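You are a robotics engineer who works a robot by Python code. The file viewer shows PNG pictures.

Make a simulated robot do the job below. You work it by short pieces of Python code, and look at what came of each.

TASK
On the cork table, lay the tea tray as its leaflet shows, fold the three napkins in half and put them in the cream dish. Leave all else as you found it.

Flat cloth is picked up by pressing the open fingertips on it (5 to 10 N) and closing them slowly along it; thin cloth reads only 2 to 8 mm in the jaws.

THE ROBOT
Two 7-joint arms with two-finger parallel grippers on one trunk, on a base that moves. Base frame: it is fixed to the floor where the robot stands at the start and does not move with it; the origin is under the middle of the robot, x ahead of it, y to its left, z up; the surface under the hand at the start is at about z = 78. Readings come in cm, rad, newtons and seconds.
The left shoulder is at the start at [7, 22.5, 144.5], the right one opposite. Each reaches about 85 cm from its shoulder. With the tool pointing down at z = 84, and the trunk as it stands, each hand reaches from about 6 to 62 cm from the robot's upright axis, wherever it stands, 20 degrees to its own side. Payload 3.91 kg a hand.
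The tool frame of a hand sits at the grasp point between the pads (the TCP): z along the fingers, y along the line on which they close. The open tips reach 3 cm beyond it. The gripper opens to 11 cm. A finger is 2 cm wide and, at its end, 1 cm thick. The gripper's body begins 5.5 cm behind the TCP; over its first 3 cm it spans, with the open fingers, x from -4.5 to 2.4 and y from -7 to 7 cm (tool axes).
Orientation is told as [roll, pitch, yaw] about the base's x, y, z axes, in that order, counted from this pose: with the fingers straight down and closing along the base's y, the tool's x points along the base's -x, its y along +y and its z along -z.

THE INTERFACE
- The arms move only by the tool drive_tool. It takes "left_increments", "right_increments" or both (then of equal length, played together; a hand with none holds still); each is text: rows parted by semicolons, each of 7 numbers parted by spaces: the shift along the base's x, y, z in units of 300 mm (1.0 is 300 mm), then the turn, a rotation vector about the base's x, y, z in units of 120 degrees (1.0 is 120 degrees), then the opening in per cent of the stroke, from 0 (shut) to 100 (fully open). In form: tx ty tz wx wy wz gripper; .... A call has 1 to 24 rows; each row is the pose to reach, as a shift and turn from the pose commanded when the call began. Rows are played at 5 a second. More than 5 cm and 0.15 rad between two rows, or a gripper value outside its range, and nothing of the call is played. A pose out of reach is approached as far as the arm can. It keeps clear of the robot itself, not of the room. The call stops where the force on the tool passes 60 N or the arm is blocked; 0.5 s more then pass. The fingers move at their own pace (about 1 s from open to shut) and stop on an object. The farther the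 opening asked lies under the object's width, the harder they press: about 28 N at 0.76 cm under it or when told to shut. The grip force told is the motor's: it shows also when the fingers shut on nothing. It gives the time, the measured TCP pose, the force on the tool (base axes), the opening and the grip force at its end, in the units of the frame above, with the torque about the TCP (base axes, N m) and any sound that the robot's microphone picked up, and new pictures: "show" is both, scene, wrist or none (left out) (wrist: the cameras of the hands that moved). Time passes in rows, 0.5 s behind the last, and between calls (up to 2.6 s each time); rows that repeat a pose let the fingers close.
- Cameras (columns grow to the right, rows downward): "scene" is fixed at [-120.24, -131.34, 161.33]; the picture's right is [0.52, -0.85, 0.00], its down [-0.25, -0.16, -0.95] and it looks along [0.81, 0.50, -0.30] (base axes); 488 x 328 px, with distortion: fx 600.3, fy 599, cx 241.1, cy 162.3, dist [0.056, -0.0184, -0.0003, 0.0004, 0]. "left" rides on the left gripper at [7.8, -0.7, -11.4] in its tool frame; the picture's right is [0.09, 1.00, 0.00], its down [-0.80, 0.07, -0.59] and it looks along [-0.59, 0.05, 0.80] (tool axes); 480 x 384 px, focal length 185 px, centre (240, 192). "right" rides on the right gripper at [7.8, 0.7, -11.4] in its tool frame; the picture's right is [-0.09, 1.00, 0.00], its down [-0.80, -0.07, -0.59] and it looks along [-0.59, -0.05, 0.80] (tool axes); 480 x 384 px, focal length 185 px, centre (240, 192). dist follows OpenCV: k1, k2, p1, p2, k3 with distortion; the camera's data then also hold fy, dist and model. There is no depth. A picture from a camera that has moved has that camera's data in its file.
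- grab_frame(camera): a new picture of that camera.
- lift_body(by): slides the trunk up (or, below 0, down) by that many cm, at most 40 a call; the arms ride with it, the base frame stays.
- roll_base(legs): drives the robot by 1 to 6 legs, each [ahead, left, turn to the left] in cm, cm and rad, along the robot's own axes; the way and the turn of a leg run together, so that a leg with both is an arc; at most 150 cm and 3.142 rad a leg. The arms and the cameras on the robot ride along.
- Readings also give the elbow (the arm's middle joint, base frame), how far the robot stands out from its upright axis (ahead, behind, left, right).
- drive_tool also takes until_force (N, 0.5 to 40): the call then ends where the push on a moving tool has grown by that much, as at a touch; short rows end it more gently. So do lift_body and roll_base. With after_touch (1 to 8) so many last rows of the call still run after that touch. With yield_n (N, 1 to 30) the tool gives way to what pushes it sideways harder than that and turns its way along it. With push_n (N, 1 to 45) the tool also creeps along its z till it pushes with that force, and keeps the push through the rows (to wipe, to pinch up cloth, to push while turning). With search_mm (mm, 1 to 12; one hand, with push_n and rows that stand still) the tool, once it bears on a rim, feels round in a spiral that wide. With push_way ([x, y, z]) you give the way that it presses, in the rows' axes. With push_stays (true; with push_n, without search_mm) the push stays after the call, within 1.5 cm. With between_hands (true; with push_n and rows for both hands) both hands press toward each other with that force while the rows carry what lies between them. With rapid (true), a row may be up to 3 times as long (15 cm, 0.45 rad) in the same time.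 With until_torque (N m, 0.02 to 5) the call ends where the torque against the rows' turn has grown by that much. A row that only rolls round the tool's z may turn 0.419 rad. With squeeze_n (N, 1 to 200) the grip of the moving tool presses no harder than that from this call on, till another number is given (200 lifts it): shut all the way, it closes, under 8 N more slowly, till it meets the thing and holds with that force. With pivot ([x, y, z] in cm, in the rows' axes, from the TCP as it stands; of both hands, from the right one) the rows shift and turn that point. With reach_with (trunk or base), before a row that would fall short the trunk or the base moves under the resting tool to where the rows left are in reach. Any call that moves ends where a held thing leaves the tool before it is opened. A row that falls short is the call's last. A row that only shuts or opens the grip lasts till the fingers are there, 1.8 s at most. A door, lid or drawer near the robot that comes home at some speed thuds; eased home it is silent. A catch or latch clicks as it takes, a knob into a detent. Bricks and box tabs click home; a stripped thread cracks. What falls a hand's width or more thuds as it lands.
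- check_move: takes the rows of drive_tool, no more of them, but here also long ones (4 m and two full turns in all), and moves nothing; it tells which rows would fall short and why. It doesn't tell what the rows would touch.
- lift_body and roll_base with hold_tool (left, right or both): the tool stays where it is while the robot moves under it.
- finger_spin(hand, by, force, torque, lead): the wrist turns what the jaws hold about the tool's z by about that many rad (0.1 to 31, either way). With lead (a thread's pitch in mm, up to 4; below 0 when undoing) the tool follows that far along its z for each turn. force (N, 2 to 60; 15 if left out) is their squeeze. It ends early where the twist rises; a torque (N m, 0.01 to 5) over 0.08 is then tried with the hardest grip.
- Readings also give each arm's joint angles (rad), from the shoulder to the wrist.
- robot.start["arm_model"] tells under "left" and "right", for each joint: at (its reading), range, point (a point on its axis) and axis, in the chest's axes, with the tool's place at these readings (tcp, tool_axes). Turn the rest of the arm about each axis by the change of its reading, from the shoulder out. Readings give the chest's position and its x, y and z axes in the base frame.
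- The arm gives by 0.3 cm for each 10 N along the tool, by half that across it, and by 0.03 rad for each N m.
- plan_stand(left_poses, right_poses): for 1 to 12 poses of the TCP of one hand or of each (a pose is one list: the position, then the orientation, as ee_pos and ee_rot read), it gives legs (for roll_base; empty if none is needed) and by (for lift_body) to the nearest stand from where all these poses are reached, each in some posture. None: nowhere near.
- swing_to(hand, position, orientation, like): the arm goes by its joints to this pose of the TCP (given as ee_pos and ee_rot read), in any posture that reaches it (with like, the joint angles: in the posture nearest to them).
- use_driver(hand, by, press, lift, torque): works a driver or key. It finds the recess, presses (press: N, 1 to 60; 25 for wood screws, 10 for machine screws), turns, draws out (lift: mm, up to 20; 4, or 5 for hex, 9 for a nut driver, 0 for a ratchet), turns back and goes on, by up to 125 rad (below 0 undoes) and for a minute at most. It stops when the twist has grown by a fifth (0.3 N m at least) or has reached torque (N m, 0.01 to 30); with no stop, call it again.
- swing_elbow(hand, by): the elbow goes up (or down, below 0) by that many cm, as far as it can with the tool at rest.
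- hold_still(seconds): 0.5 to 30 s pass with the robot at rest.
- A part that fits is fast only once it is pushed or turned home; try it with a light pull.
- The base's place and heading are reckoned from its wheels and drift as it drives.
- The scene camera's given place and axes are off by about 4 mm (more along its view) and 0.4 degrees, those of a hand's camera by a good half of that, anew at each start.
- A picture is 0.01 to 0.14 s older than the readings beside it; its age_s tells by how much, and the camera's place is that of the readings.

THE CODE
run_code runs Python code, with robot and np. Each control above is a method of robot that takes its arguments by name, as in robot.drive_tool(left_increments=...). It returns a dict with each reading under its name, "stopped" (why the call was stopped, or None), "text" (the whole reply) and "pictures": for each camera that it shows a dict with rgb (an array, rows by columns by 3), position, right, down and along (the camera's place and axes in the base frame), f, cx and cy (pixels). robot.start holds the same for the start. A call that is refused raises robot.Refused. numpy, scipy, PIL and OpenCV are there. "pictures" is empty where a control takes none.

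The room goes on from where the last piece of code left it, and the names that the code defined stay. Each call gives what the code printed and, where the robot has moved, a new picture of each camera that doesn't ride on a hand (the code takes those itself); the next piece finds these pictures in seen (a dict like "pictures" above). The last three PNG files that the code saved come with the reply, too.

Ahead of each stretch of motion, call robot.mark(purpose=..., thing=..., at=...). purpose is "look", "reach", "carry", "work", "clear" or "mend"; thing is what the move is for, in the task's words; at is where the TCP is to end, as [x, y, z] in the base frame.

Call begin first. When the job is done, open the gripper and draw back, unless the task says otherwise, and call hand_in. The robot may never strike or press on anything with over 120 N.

Request:
begin()

```text
The code runs in /workdir/runs/start0.
time_s: 0.0
left_ee_pos: [43.36, 9.35, 96.85]
left_ee_rot: [0.0, 0.0, 0.0]
left_wrist_force: [0.0, 0.0, 0.0]
left_wrist_torque: [0.0, 0.0, 0.0]
left_gripper_width: 11.0
left_grasp_force: 0.1
left_joint angles: [0.012, 0.002, -0.365, 1.656, 0.058, -1.665, 0.305]
left_elbow: [9.2, 21.8, 114.5]
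right_ee_pos: [44.74, -31.19, 96.48]
right_ee_rot: [0.0, 0.002, 0.0]
right_wrist_force: [0.0, 0.0, 0.0]
right_wrist_torque: [0.0, 0.0, 0.0]
right_gripper_width: 11.0
right_grasp_force: 0.0
right_joint angles: [0.017, -0.009, 0.264, 1.642, -0.145, -1.656, -0.119]
right_elbow: [9.4, -22.8, 114.5]
trunk travel left (down, up): [-94.0, 0.0]
robot x, y, heading: [0.23, -0.01, 0.001]
stands out: [49.0, 26.0, 28.0, 38.0]
chest position: [0.42, -0.09, 144.48]
chest axes: [[1.0, 0.0, -0.0029], [0.0, 1.0, 0.0006], [0.0029, -0.0006, 1.0]]
at 0 s; pictures: scene
```

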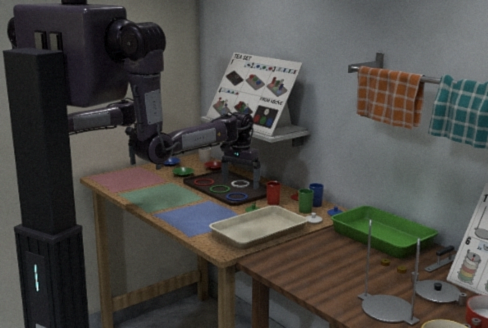

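```python
from PIL import Image
import numpy as np, cv2
print(robot.start.keys())
P={}
for c in ['scene','left','right']:
    r=robot.grab_frame(camera=c)
    p=r['pictures'][c]; P[c]=p
    print(c,{k:v for k,v in p.items() if k!='rgb'})
    im=Image.fromarray(p['rgb']); im=im.resize((im.width*3,im.height*3),Image.LANCZOS); im.save(f'{c}.png')
print(robot.start['arm_model'])
```

```text
dict_keys(['stopped', 'text', 'time_s', 'left_ee_pos', 'left_ee_rot', 'left_wrist_force', 'left_wrist_torque', 'left_gripper_width', 'left_grasp_force', 'left_joint angles', 'left_elbow', 'right_ee_pos', 'right_ee_rot', 'right_wrist_force', 'right_wrist_torque', 'right_gripper_width', 'right_grasp_force', 'right_joint angles', 'right_elbow', 'trunk travel left (down, up)', 'robot x, y, heading', 'stands out', 'chest position', 'chest axes', 'pictures', 'arm_model'])
scene {'position': array([-120.24, -131.34,  161.33]), 'right': array([ 0.5231, -0.8523,  0.    ]), 'down': array([-0.2527, -0.1551, -0.955 ]), 'along': array([ 0.814 ,  0.4995, -0.2965]), 'f': 600.3, 'cx': 241.1, 'cy': 162.3, 'fy': 599.0, 'dist': array([ 0.056 , -0.0184, -0.0003,  0.0004,  0.    ]), 'model': 'radial', 'age_s': 0.017}
left {'position': array([ 35.56,   8.77, 108.24]), 'right': array([-8.600e-02,  9.963e-01,  2.000e-04]), 'down': array([0.8018, 0.069 , 0.5936]), 'along': array([ 0.5914,  0.0512, -0.8048]), 'f': 185.1, 'cx': 240.0, 'cy': 192.0, 'age_s': 0.029}
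right {'position': array([ 37.  , -30.53, 107.98]), 'right': array([ 8.94e-02,  9.96e-01, -5.00e-04]), 'down': array([ 0.802 , -0.0717,  0.5929]), 'along': array([ 0.5905, -0.0534, -0.8052]), 'f': 185.1, 'cx': 240.0, 'cy': 192.0, 'age_s': 0.039}
{'left': {'at': [0.01187, 0.00175, -0.36408, 1.65632, 0.05829, -1.6647, 0.30543], 'range': [[-1.15192, 2.96706], [-0.40143, 2.56563], [-2.56563, 2.56563], [0.03491, 2.51327], [-1.46608, 1.46608], [-2.00713, 2.00713], [-3.00197, 3.00197]], 'point': [[6.58, 15.59, 0.03], [6.58, 22.59, 0.02], [6.71, 22.6, -8.97], [8.89, 21.91, -29.95], [35.58, 11.74, -29.12], [42.69, 9.49, -28.38], [42.72, 9.49, -33.88]], 'axis': [[0.0, -1.0, 0.0006], [0.9999, 0.0, 0.0148], [-0.0148, -0.0012, 0.9999], [-0.3561, -0.9344, -0.0064], [-0.0946, 0.0292, 0.9951], [-0.3013, -0.9535, -0.0006], [-0.0052, 0.001, 1.0]], 'slides': [False, False, False, False, False, False, False], 'tcp': [42.79, 9.47, -47.38], 'tool_axes': [[-1.0, 0.0006, -0.0052], [0.0006, 1.0, -0.001], [0.0052, -0.001, -1.0]]}, 'right': {'at': [0.01676, -0.00785, 0.26389, 1.64288, -0.14556, -1.65614, -0.11868], 'range': [[-1.15192, 2.96706], [-0.40143, 2.56563], [-2.56563, 2.56563], [0.03491, 2.51327], [-1.46608, 1.46608], [-2.00713, 2.00713], [-3.00197, 3.00197]], 'point': [[6.58, -15.41, 0.05], [6.58, -22.41, 0.05], [6.76, -22.34, -8.95], [9.1, -22.71, -29.91], [36.68, -30.16, -29.36], [44.09, -31.04, -28.69], [44.12, -31.05, -34.19]], 'axis': [[0.0, -1.0, 0.0006], [-0.9998, 0.0, -0.0197], [0.0197, 0.0073, -0.9998], [-0.2606, -0.9654, -0.0122], [0.0892, -0.0115, -0.996], [-0.1183, -0.993, 0.0009], [0.0046, -0.0014, -1.0]], 'slides': [False, False, False, False, False, False, False], 'tcp': [44.18, -31.07, -47.69], 'tool_axes': [[-1.0, -0.0001, -0.0046], [-0.0001, 1.0, -0.0014], [0.0046, -0.0014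, -1.0]]}}
at 0 s; pictures: scene.png, left.png, right.png
```

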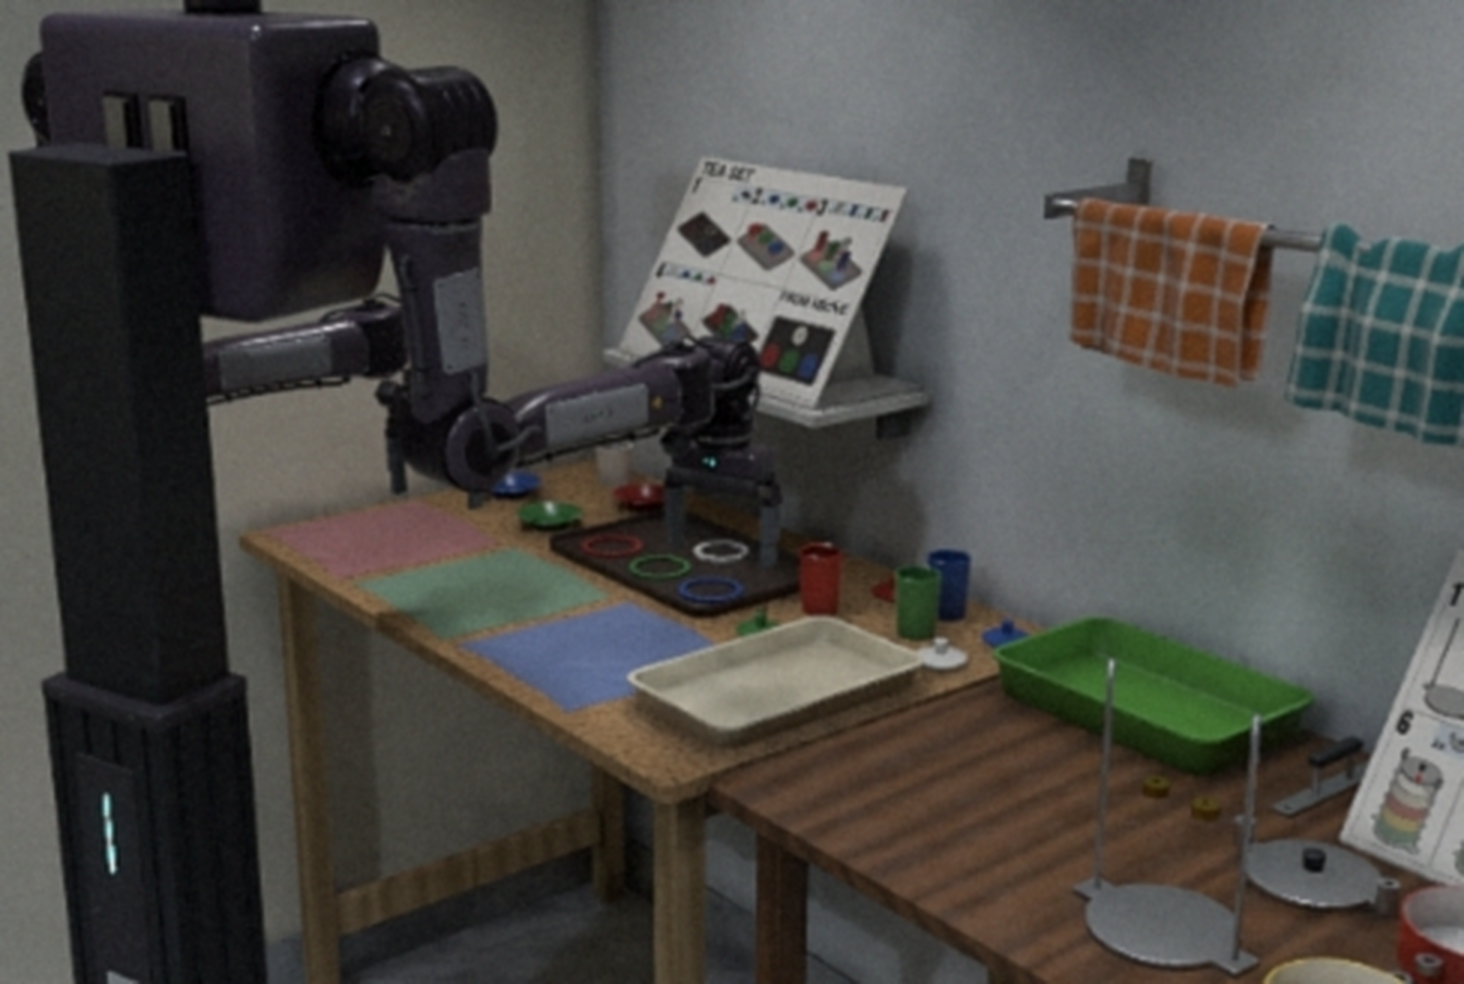

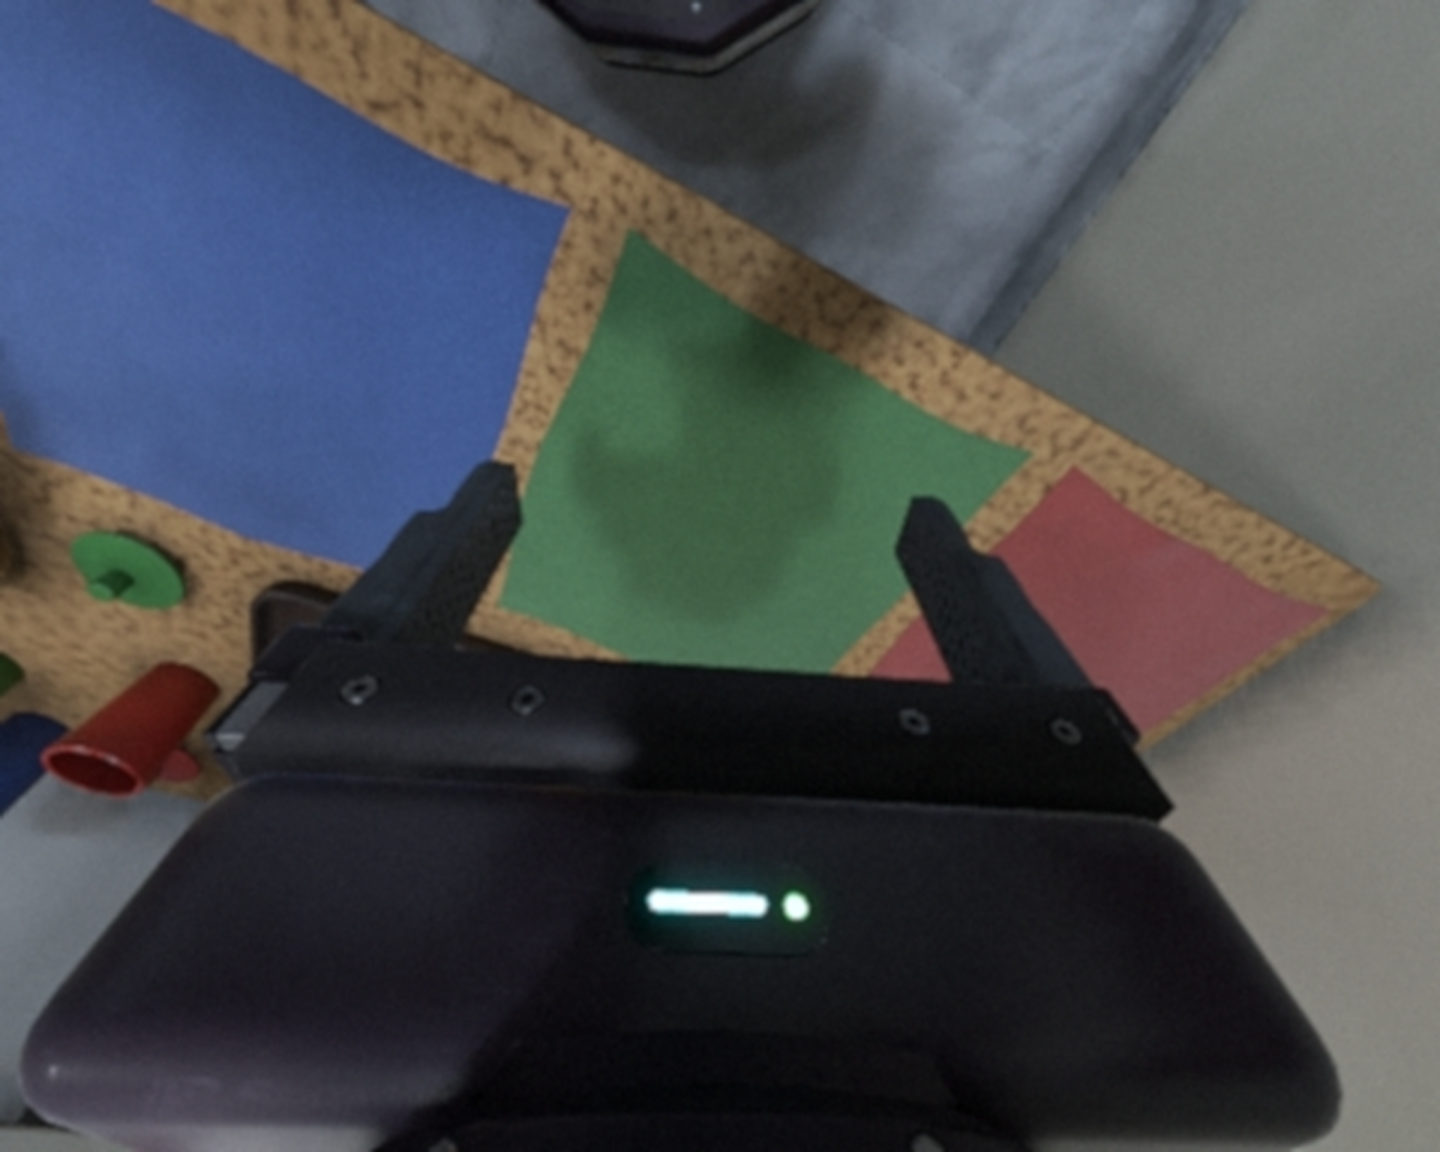

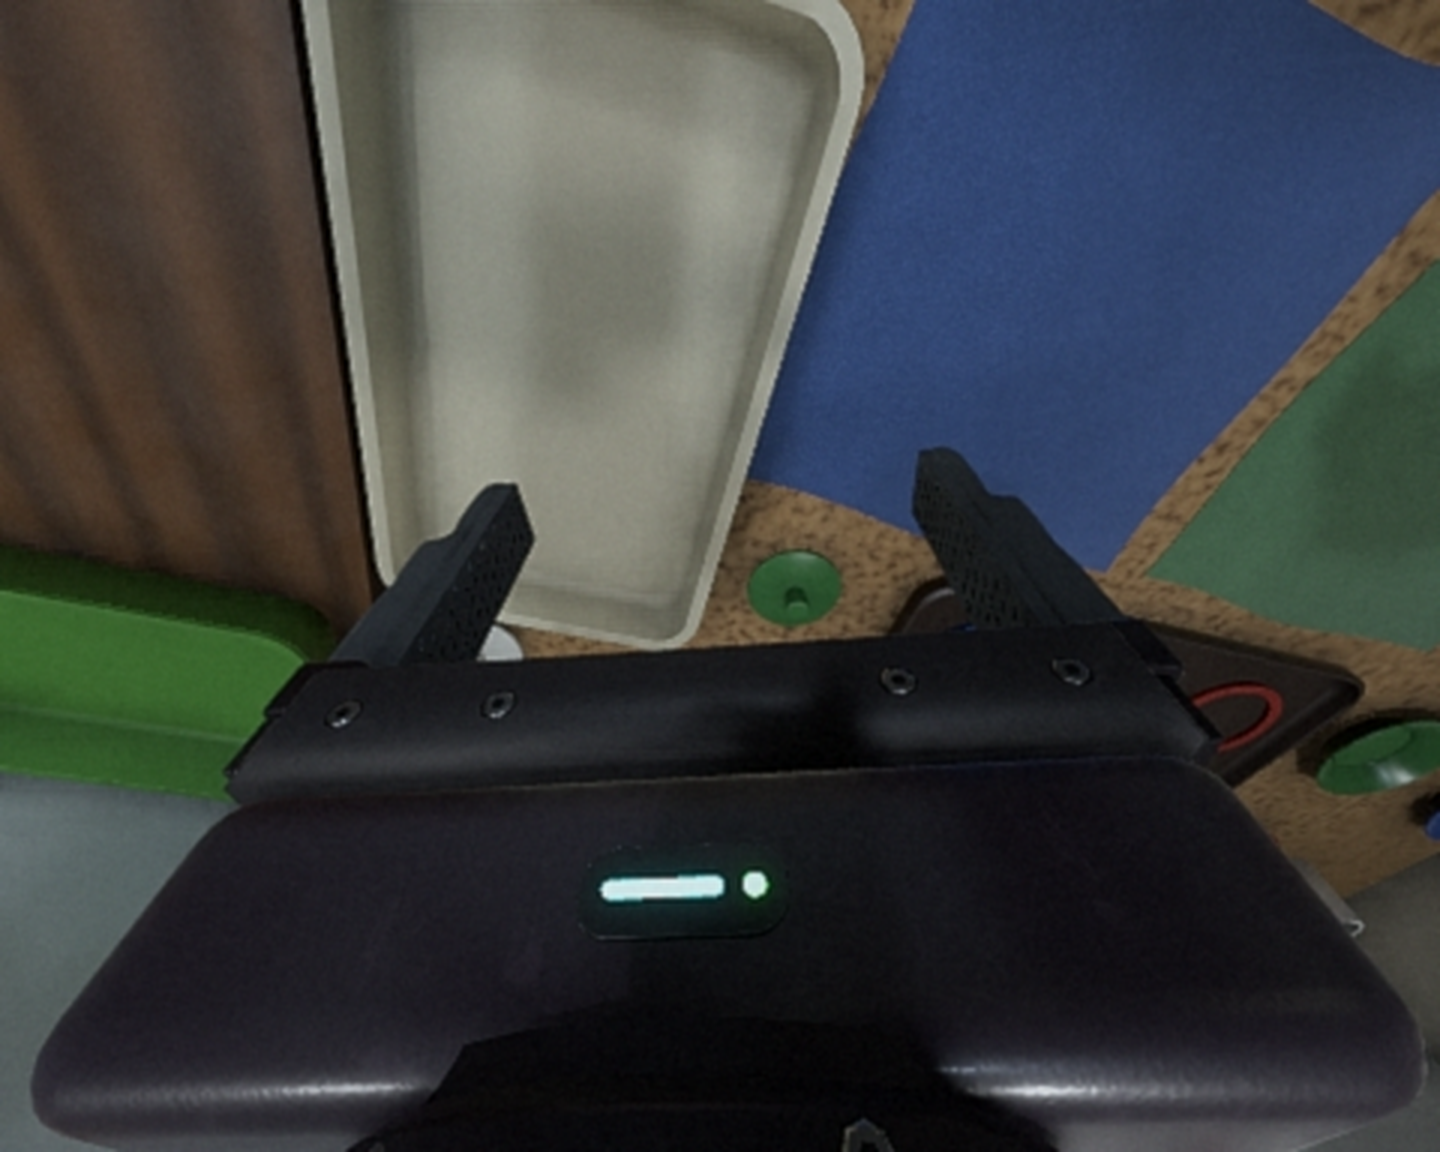

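```python
def avg(c,n=8):
    ps=[robot.grab_frame(camera=c)['pictures'][c] for _ in range(n)]
    p=dict(ps[-1]); p['rgb']=np.mean([q['rgb'].astype(float) for q in ps],0)
    return p
def proj(p,X):
    X=np.asarray(X,float); d=X-p['position']
    x=d@p['right']; y=d@p['down']; z=d@p['along']
    x=x/z;y=y/z
    if 'dist' in p:
        k1,k2,p1,p2,k3=p['dist']; r2=x*x+y*y
        k=1+k1*r2+k2*r2*r2+k3*r2**3
        x,y=x*k+2*p1*x*y+p2*(r2+2*x*x), y*k+p1*(r2+2*y*y)+2*p2*x*y
    u=p['cx']+p['f']*x; v=p['cy']+p.get('fy',p['f'])*y
    u=np.where(z>0,u,-1e4)
    return np.stack([u,v],-1)
def ray(p,u,v):
    x=(u-p['cx'])/p['f']; y=(v-p['cy'])/p.get('fy',p['f'])
    if 'dist' in p:
        q=cv2.undistortPoints(np.array([[[x,y]]],float),np.eye(3),np.array(p['dist']))[0,0]; x,y=q
    d=p['along']+x*p['right']+y*p['down']
    return d/np.linalg.norm(d)
def bp(p,u,v,z):
    d=ray(p,u,v); return p['position']+d*(z-p['position'][2])/d[2]
def tri(obs):
    A=np.zeros((3,3));b=np.zeros(3)
    for p,u,v in obs:
        d=ray(p,u,v); M=np.eye(3)-np.outer(d,d); A+=M; b+=M@p['position']
    X=np.linalg.solve(A,b)
    return X,[np.round(proj(p,X)-[u,v],1) for p,u,v in obs]
def u8(a,g=1.0): return (np.clip(np.asarray(a,float)/255,0,1)**g*255).astype(np.uint8)
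def crop(p,box,s,name,g=0.8,grid=10):
    x0,y0,x1,y1=box
    im=u8(p['rgb'],g)[y0:y1,x0:x1]
    im=cv2.resize(im,None,fx=s,fy=s,interpolation=cv2.INTER_CUBIC)
    if grid:
        for x in range((x0//grid+1)*grid,x1,grid):
            X=int((x-x0+.5)*s); cv2.line(im,(X,0),(X,8),(255,255,0),1); cv2.putText(im,str(x),(X-12,20),0,.38,(255,255,0),1)
        for y in range((y0//grid+1)*grid,y1,grid):
            Y=int((y-y0+.5)*s); cv2.line(im,(0,Y),(8,Y),(255,255,0),1); cv2.putText(im,str(y),(10,Y+4),0,.38,(255,255,0),1)
    if name: Image.fromarray(im).save(name)
    return im
def ortho(p,z,xr,yr,s,name=None,g=0.8,grid=5):
    # up = +x, left = +y
    xs=np.arange(xr[1],xr[0],-1/s); ys=np.arange(yr[1],yr[0],-1/s)
    Y,X=np.meshgrid(ys,xs); uv=proj(p,np.stack([X,Y,np.full_like(X,z)],-1)).astype(np.float32)
    im=cv2.remap(u8(p['rgb'],g),uv[...,0],uv[...,1],cv2.INTER_CUBIC)
    if grid:
        ov=im.copy()
        for x in range(int(np.ceil(xr[0]/grid))*grid,int(xr[1])+1,grid):
            r=int(round((xr[1]-x)*s)); cv2.line(ov,(0,r),(im.shape[1],r),(255,255,0),1)
        for y in range(int(np.ceil(yr[0]/grid))*grid,int(yr[1])+1,grid):
            c=int(round((yr[1]-y)*s)); cv2.line(ov,(c,0),(c,im.shape[0]),(255,255,0),1)
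        im=cv2.addWeighted(im,.75,ov,.25,0)
        for x in range(int(np.ceil(xr[0]/grid))*grid,int(xr[1])+1,grid):
            cv2.putText(im,str(x),(2,int((xr[1]-x)*s)),0,.4,(255,255,0),1)
        for y in range(int(np.ceil(yr[0]/grid))*grid,int(yr[1])+1,grid):
            cv2.putText(im,str(y),(int((yr[1]-y)*s),12),0,.4,(255,255,0),1)
    if name: Image.fromarray(im).save(name)
    return im
S0=avg('scene',24); L0=avg('left',6); R0=avg('right',6)
crop(S0,(195,45,315,145),11,'a.png',grid=0)
crop(S0,(150,135,350,255),7,'b.png')
ortho(S0,78,(15,105),(-65,70),10,'c.png')
```

```text
at 0 s; pictures: a.png, b.png, c.png
```

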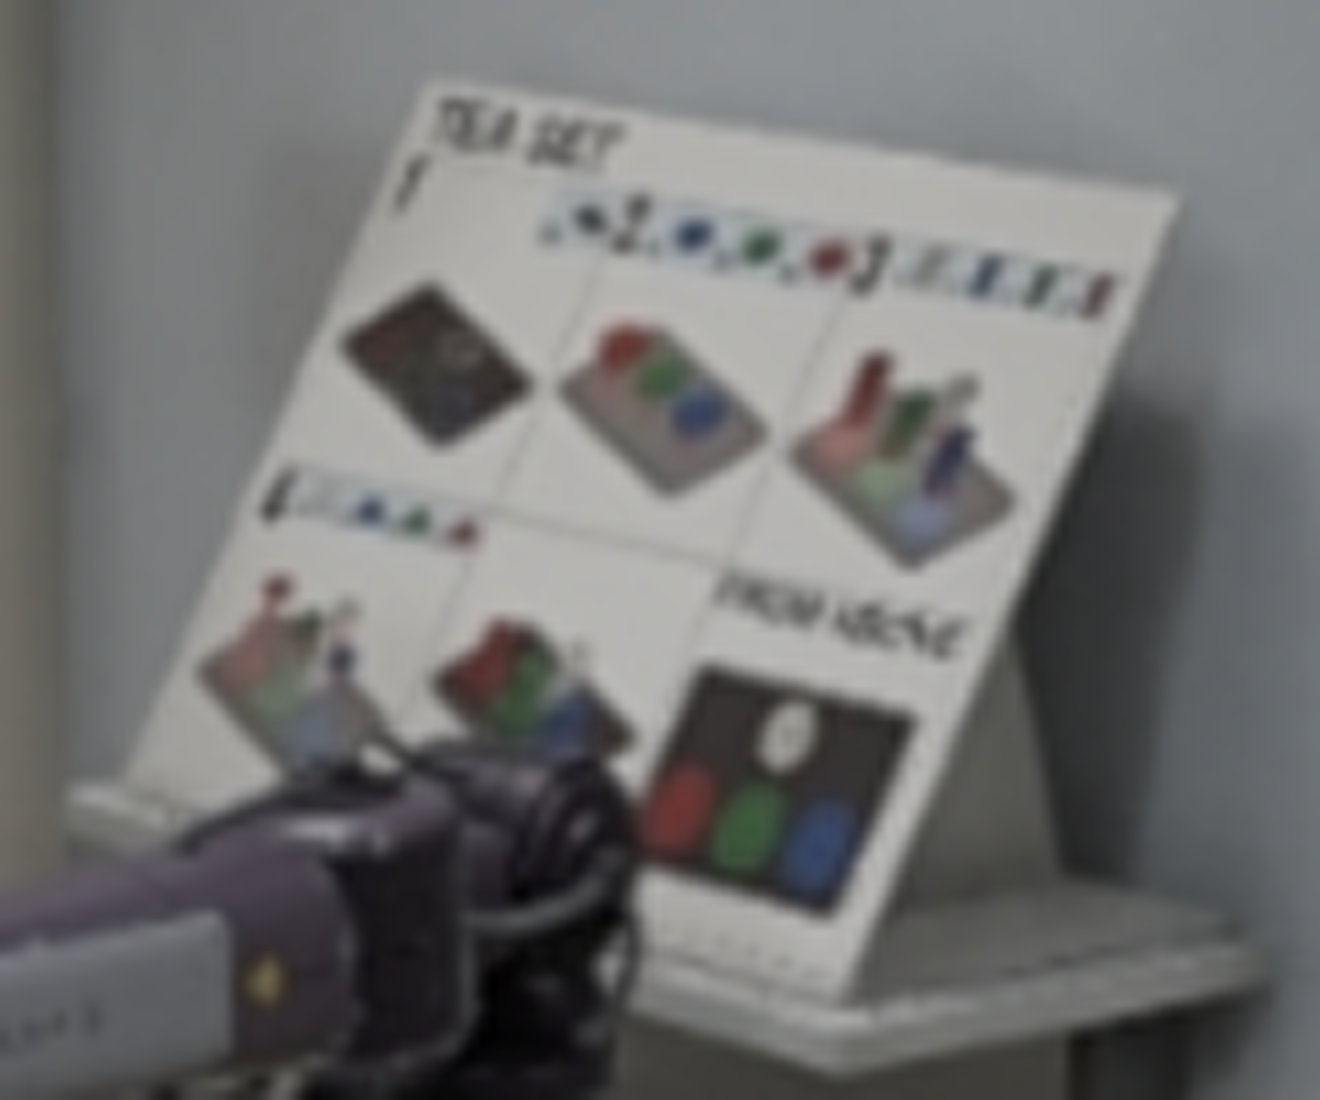

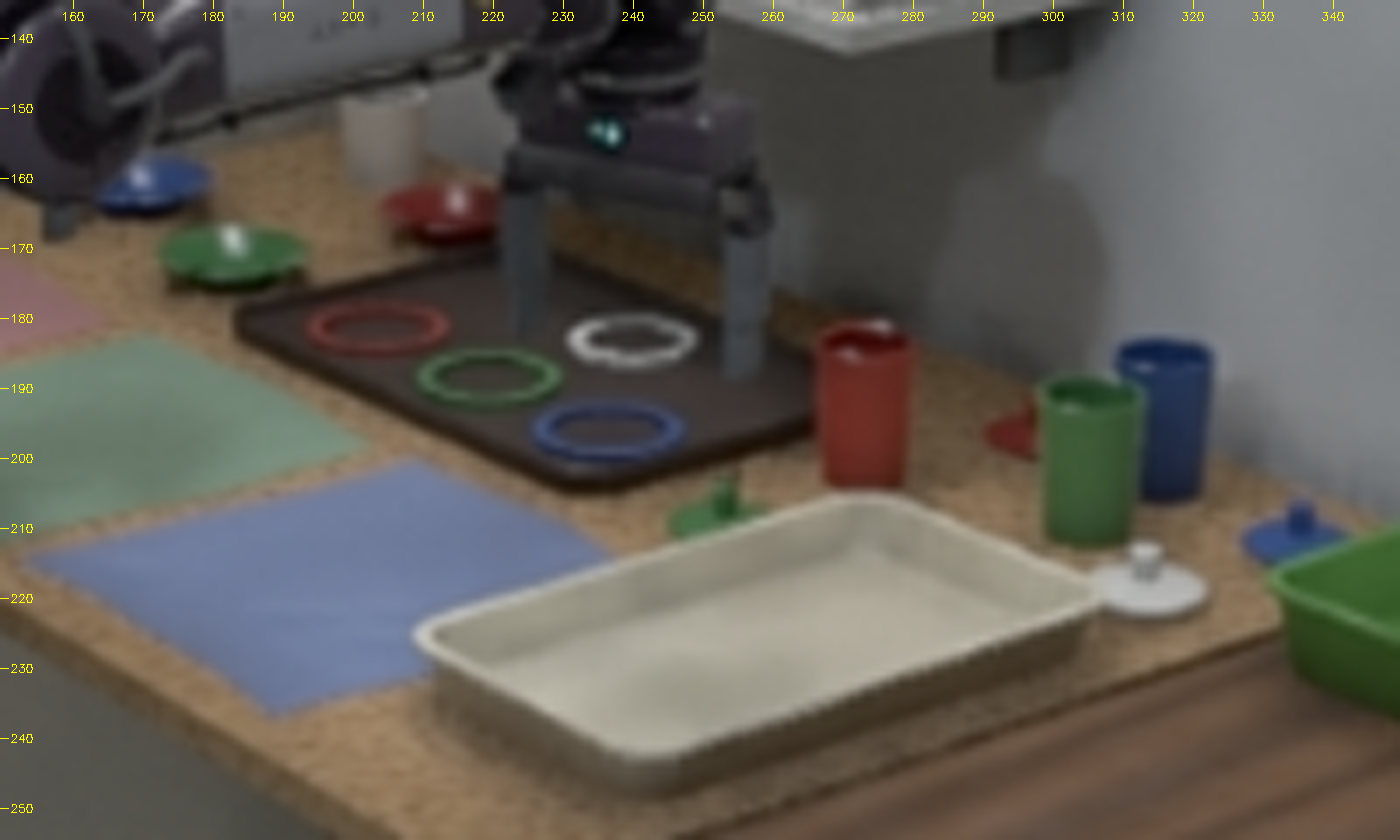

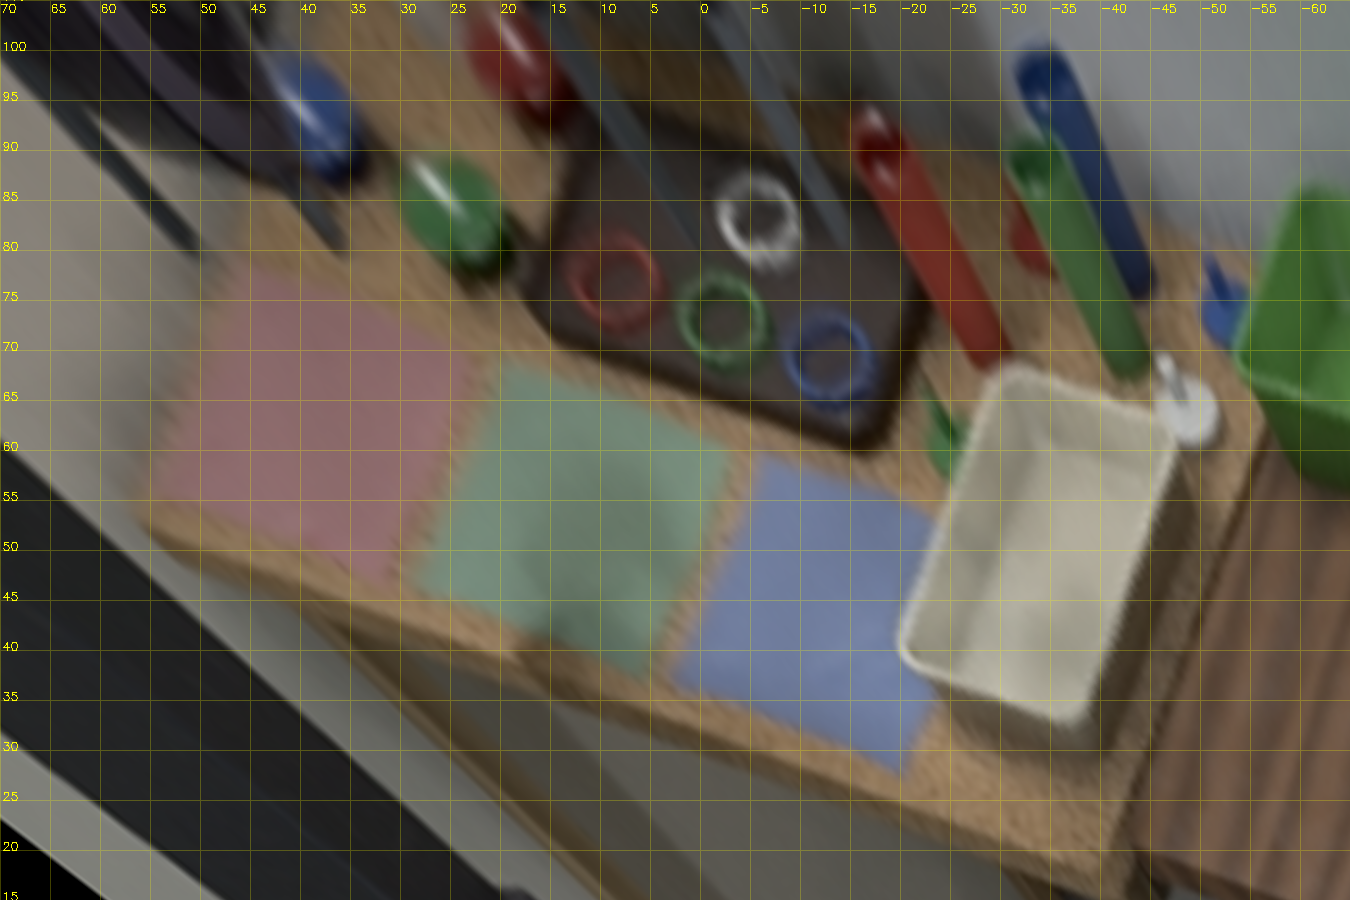

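```python
ortho(L0,78,(15,105),(-65,70),10,'a.png')
ortho(R0,78,(15,105),(-65,70),10,'b.png')
```

```text
at 0 s; pictures: a.png, b.png
```

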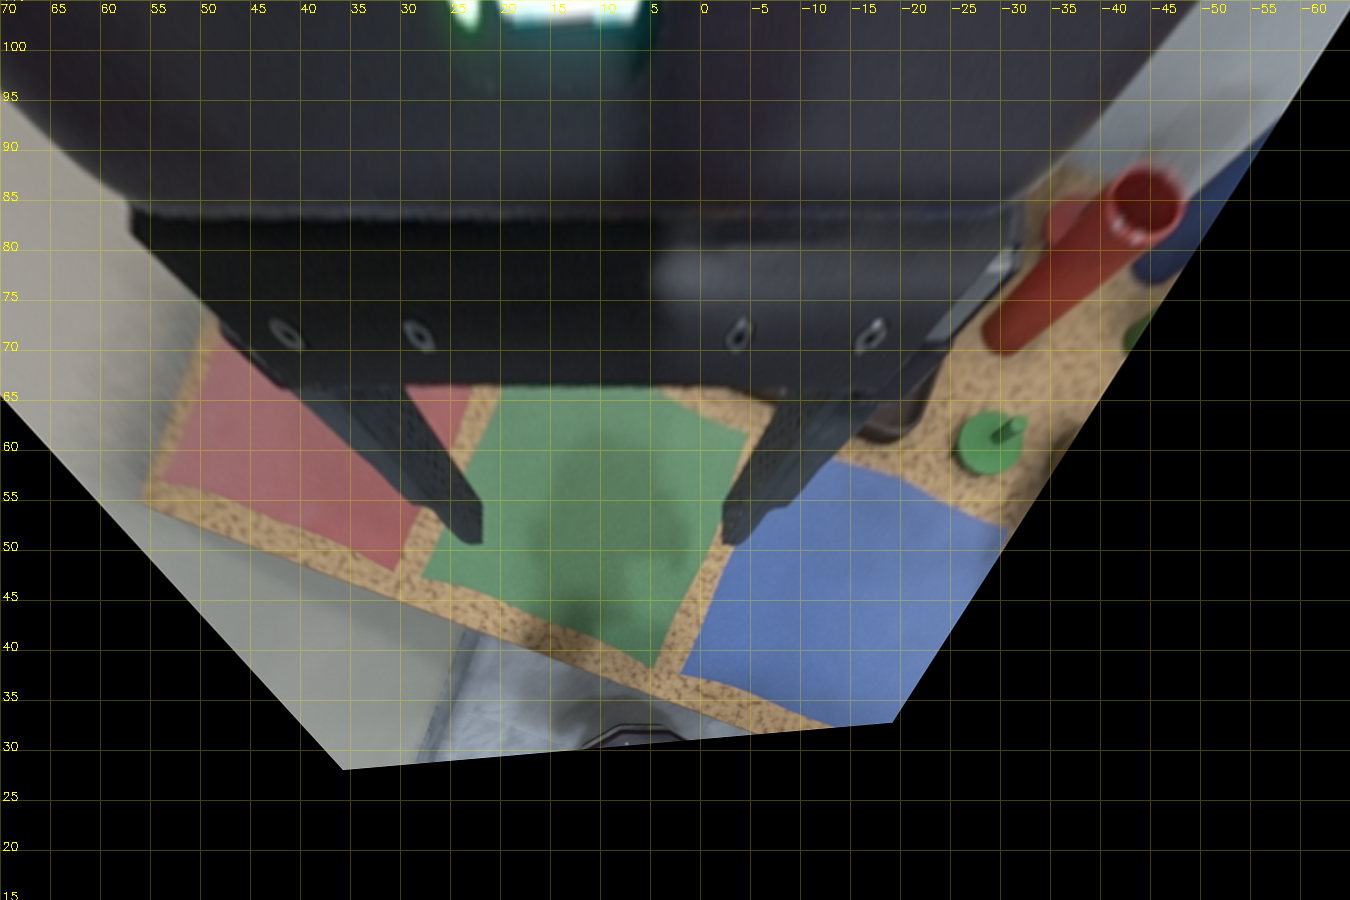

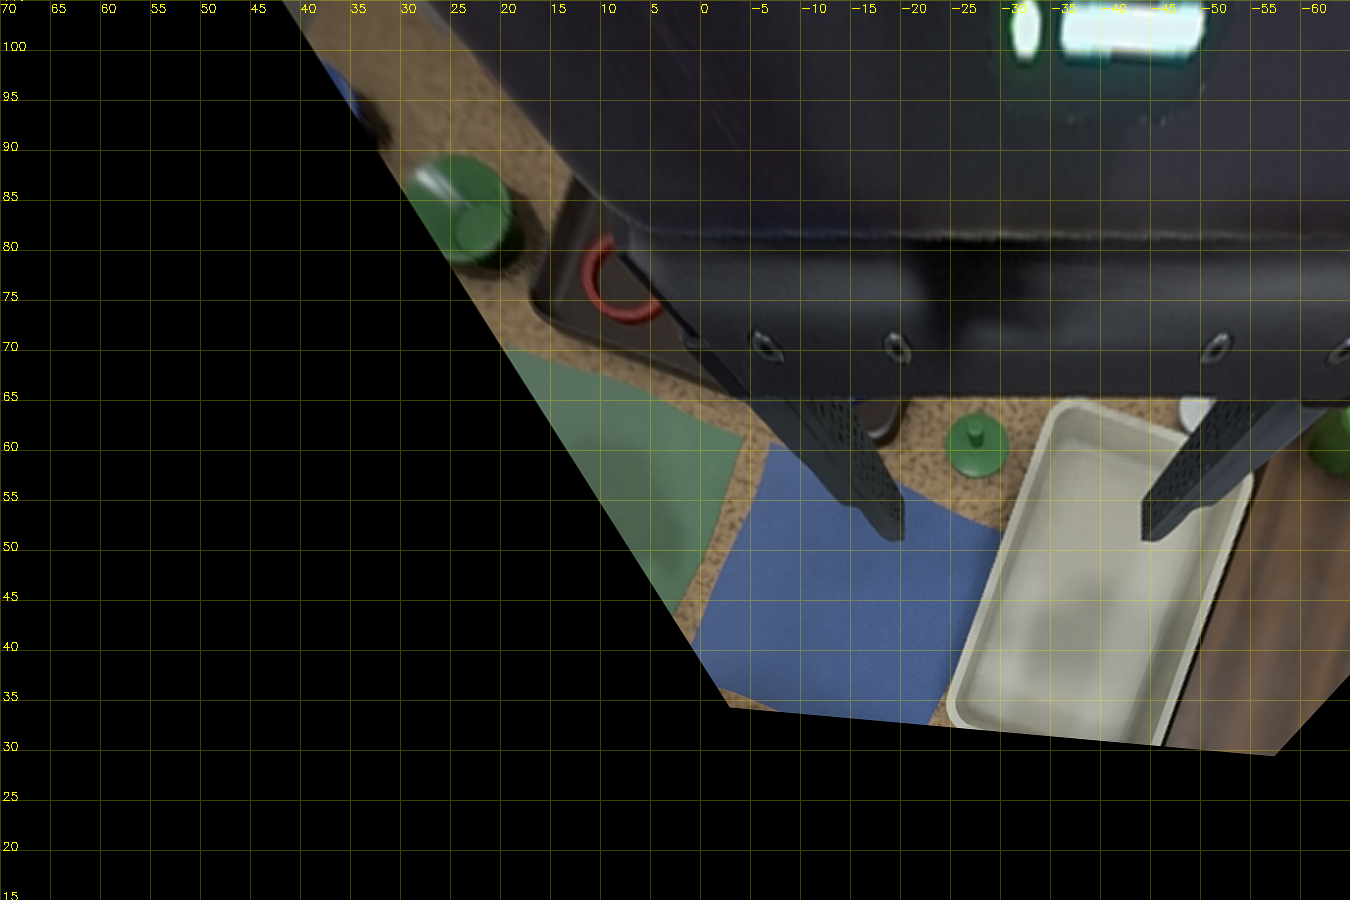

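```python
a=bp(L0,1380/3,585/3,78); b=bp(L0,360/3,2/3,78); print(a,b)
th=np.arctan2(a[0]-b[0],a[1]-b[1]); print(np.degrees(th))
TH=-th
U=np.array([np.cos(TH),np.sin(TH),0]); V=np.array([-np.sin(TH),np.cos(TH),0]); Z=np.array([0,0,1.])
def T(X): X=np.asarray(X,float); return np.stack([X@U,X@V,X[...,2]],-1)
def B(u,v,z): return u*U+v*V+z*Z
print(T(a),T(b))
np.set_printoptions(precision=2,suppress=True,linewidth=160)
im=crop(S0,(0,0,488,328),3,None,grid=0)
def line3(im,p,A,Bq,s,col=(255,255,0),off=(0,0)):
    pts=proj(p,np.linspace(A,Bq,20)); pts=((pts-off+.5)*s).astype(np.int32); cv2.polylines(im,[pts],False,col,1)
line3(im,S0,np.array([0,0,0.]),np.array([0,0,170.]),3)
line3(im,S0,np.array([-15,0,0.]),np.array([-15,0,170.]),3,(0,255,255))
for u in (31.5,92,94,96): line3(im,S0,B(u,-30,78),B(u,72,78),3,(255,0,255))
Image.fromarray(im).save('a.png')
for nm,(x,y) in dict(backR=(309,132),frontR=(271,138.5),frontL=(201.5,117),leafTR=(302,62.5),leafTL=(233.5,52),leafBR=(272,135),leafBL=(206,116.5)).items():
    d=ray(S0,x,y)
    print(nm,[T(S0['position']+d*(u-S0['position']@U)/(d@U)) for u in (76,80,84,88,92,94,96)])
crop(S0,(180,40,340,200),7,'b.png',g=.6)
```

```text
[54.66319933 55.80587968 78.        ] [31.68764119 -5.42828223 78.        ]
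20.566501538612123
[31.57495668 71.45196764 78.        ] [31.57495668  6.04937704 78.        ]
backR [array([ 76.  , -20.48, 109.71]), array([ 80.  , -16.42, 108.26]), array([ 84.  , -12.35, 106.81]), array([ 88.  ,  -8.29, 105.36]), array([ 92.  ,  -4.22, 103.91]), array([ 94.  ,  -2.19, 103.19]), array([ 96.  ,  -0.16, 102.46])]
frontR [array([ 76.  ,  -0.47, 103.16]), array([ 80.  ,   4.16, 101.53]), array([84.  ,  8.79, 99.9 ]), array([88.  , 13.41, 98.26]), array([92.  , 18.04, 96.63]), array([94.  , 20.35, 95.81]), array([96.  , 22.67, 95.  ])]
frontL [array([ 76.  ,  45.65, 103.06]), array([ 80.  ,  51.57, 101.43]), array([84.  , 57.49, 99.79]), array([88.  , 63.42, 98.16]), array([92.  , 69.34, 96.52]), array([94. , 72.3, 95.7]), array([96.  , 75.26, 94.88])]
leafTR [array([ 76.  , -15.91, 133.17]), array([ 80.  , -11.72, 132.38]), array([ 84.  ,  -7.52, 131.59]), array([ 88.  ,  -3.33, 130.8 ]), array([ 92.  ,   0.86, 130.01]), array([ 94.  ,   2.96, 129.61]), array([ 96.  ,   5.05, 129.22])]
leafTL [array([ 76.  ,  22.58, 133.08]), array([ 80.  ,  27.85, 132.29]), array([ 84.  ,  33.13, 131.49]), array([ 88. ,  38.4, 130.7]), array([ 92.  ,  43.67, 129.91]), array([ 94.  ,  46.31, 129.51]), array([ 96.  ,  48.95, 129.11])]
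leafBR [array([ 76.  ,  -1.  , 104.63]), array([ 80.  ,   3.61, 103.04]), array([ 84.  ,   8.22, 101.45]), array([88.  , 12.83, 99.85]), array([92.  , 17.44, 98.26]), array([94.  , 19.75, 97.47]), array([96.  , 22.05, 96.67])]
leafBL [array([ 76.  ,  42.21, 103.91]), array([ 80.  ,  48.04, 102.29]), array([ 84.  ,  53.86, 100.68]), array([88.  , 59.69, 99.07]), array([92.  , 65.51, 97.46]), array([94.  , 68.43, 96.65]), array([96.  , 71.34, 95.84])]
at 0 s; pictures: a.png, b.png
```

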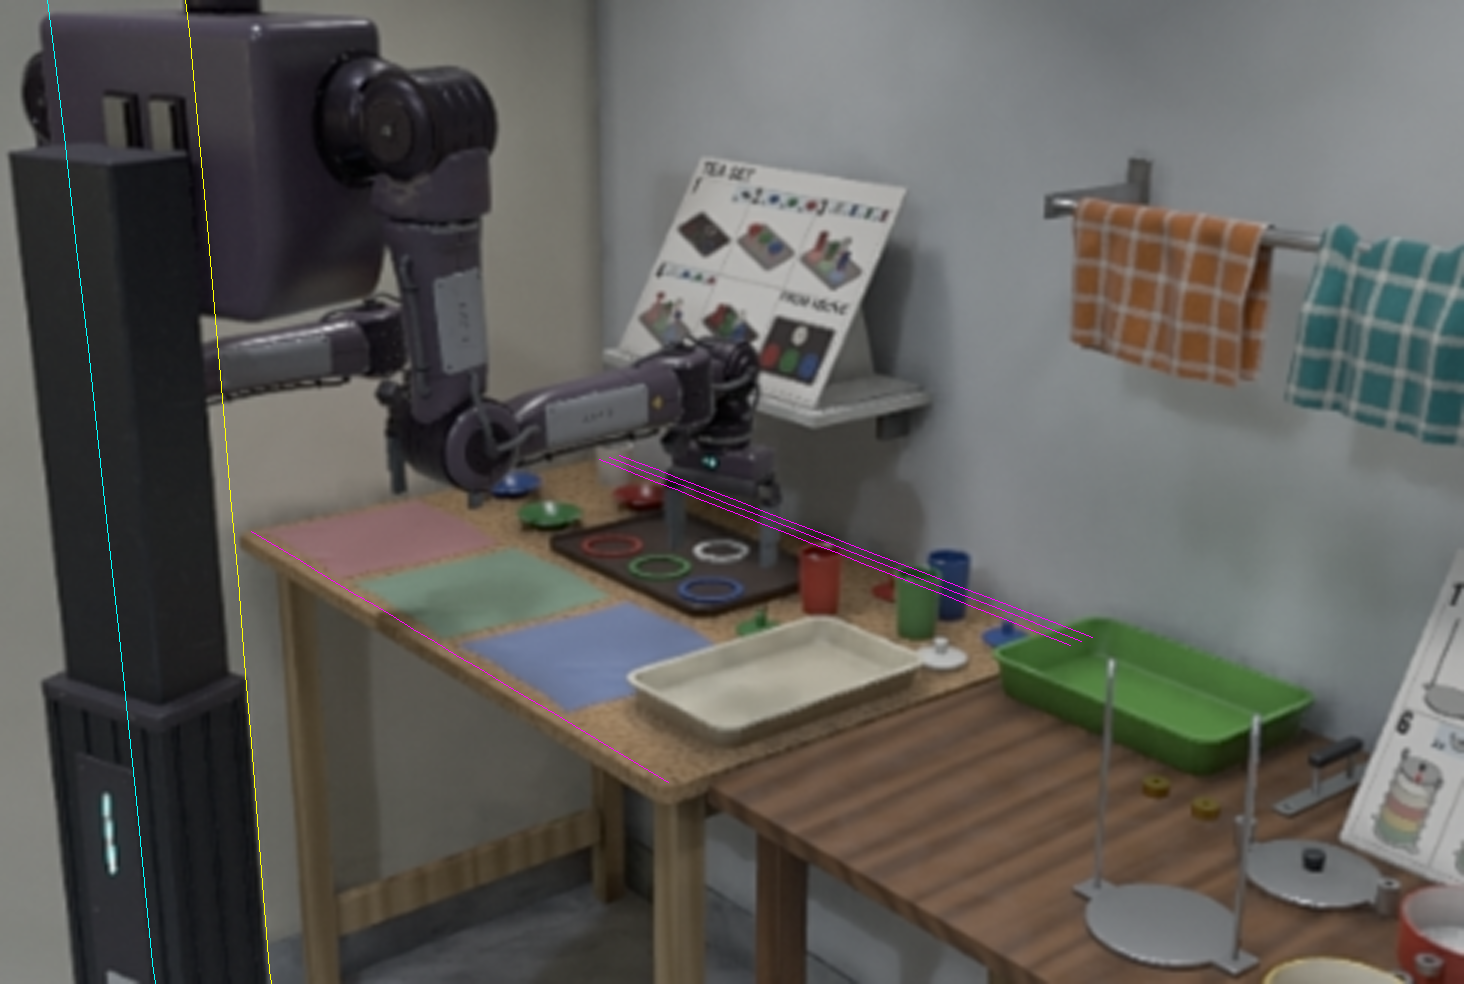

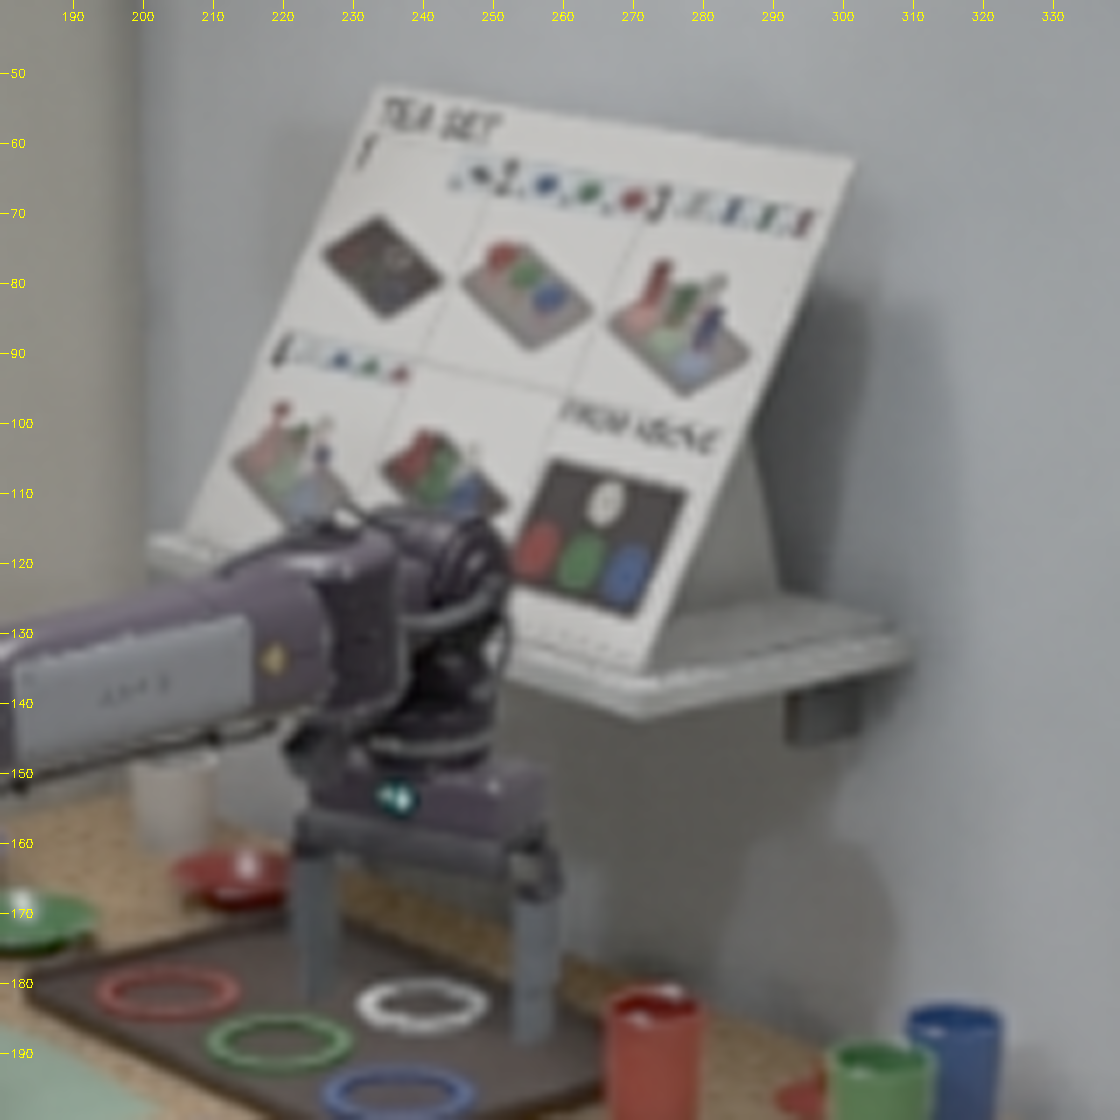

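```python
for x,y in [(1250,0),(992,352),(1215,0),(965,335)]:
    print([T(bp(L0,x/3,y/3,z)) for z in (0,8)])
d=ray(S0,199.5,80)
print([T(S0['position']+d*(u-S0['position']@U)/(d@U)) for u in (92,94,96,100,105,110)])
crop(S0,(70,230,270,328),7,'a.png',g=.55)
crop(L0,(0,200,120,384),6,'b.png',g=.7)
crop(R0,(370,200,480,384),6,'c.png',g=.7)
```

```text
[array([-17.7 ,  78.47,   0.  ]), array([-14.16,  74.2 ,   8.  ])]
[array([33.51, 78.56,  0.  ]), array([33.27, 74.28,  8.  ])]
[array([-15.63,  74.13,   0.  ]), array([-12.24,  70.18,   8.  ])]
[array([33.32, 72.02,  0.  ]), array([33.09, 68.23,  8.  ])]
[array([ 92.  ,  70.38, 114.26]), array([ 94.  ,  73.35, 113.67]), array([ 96.  ,  76.32, 113.08]), array([100.  ,  82.27, 111.89]), array([105.  ,  89.71, 110.4 ]), array([110.  ,  97.14, 108.92])]
at 0 s; pictures: a.png, b.png, c.png
```

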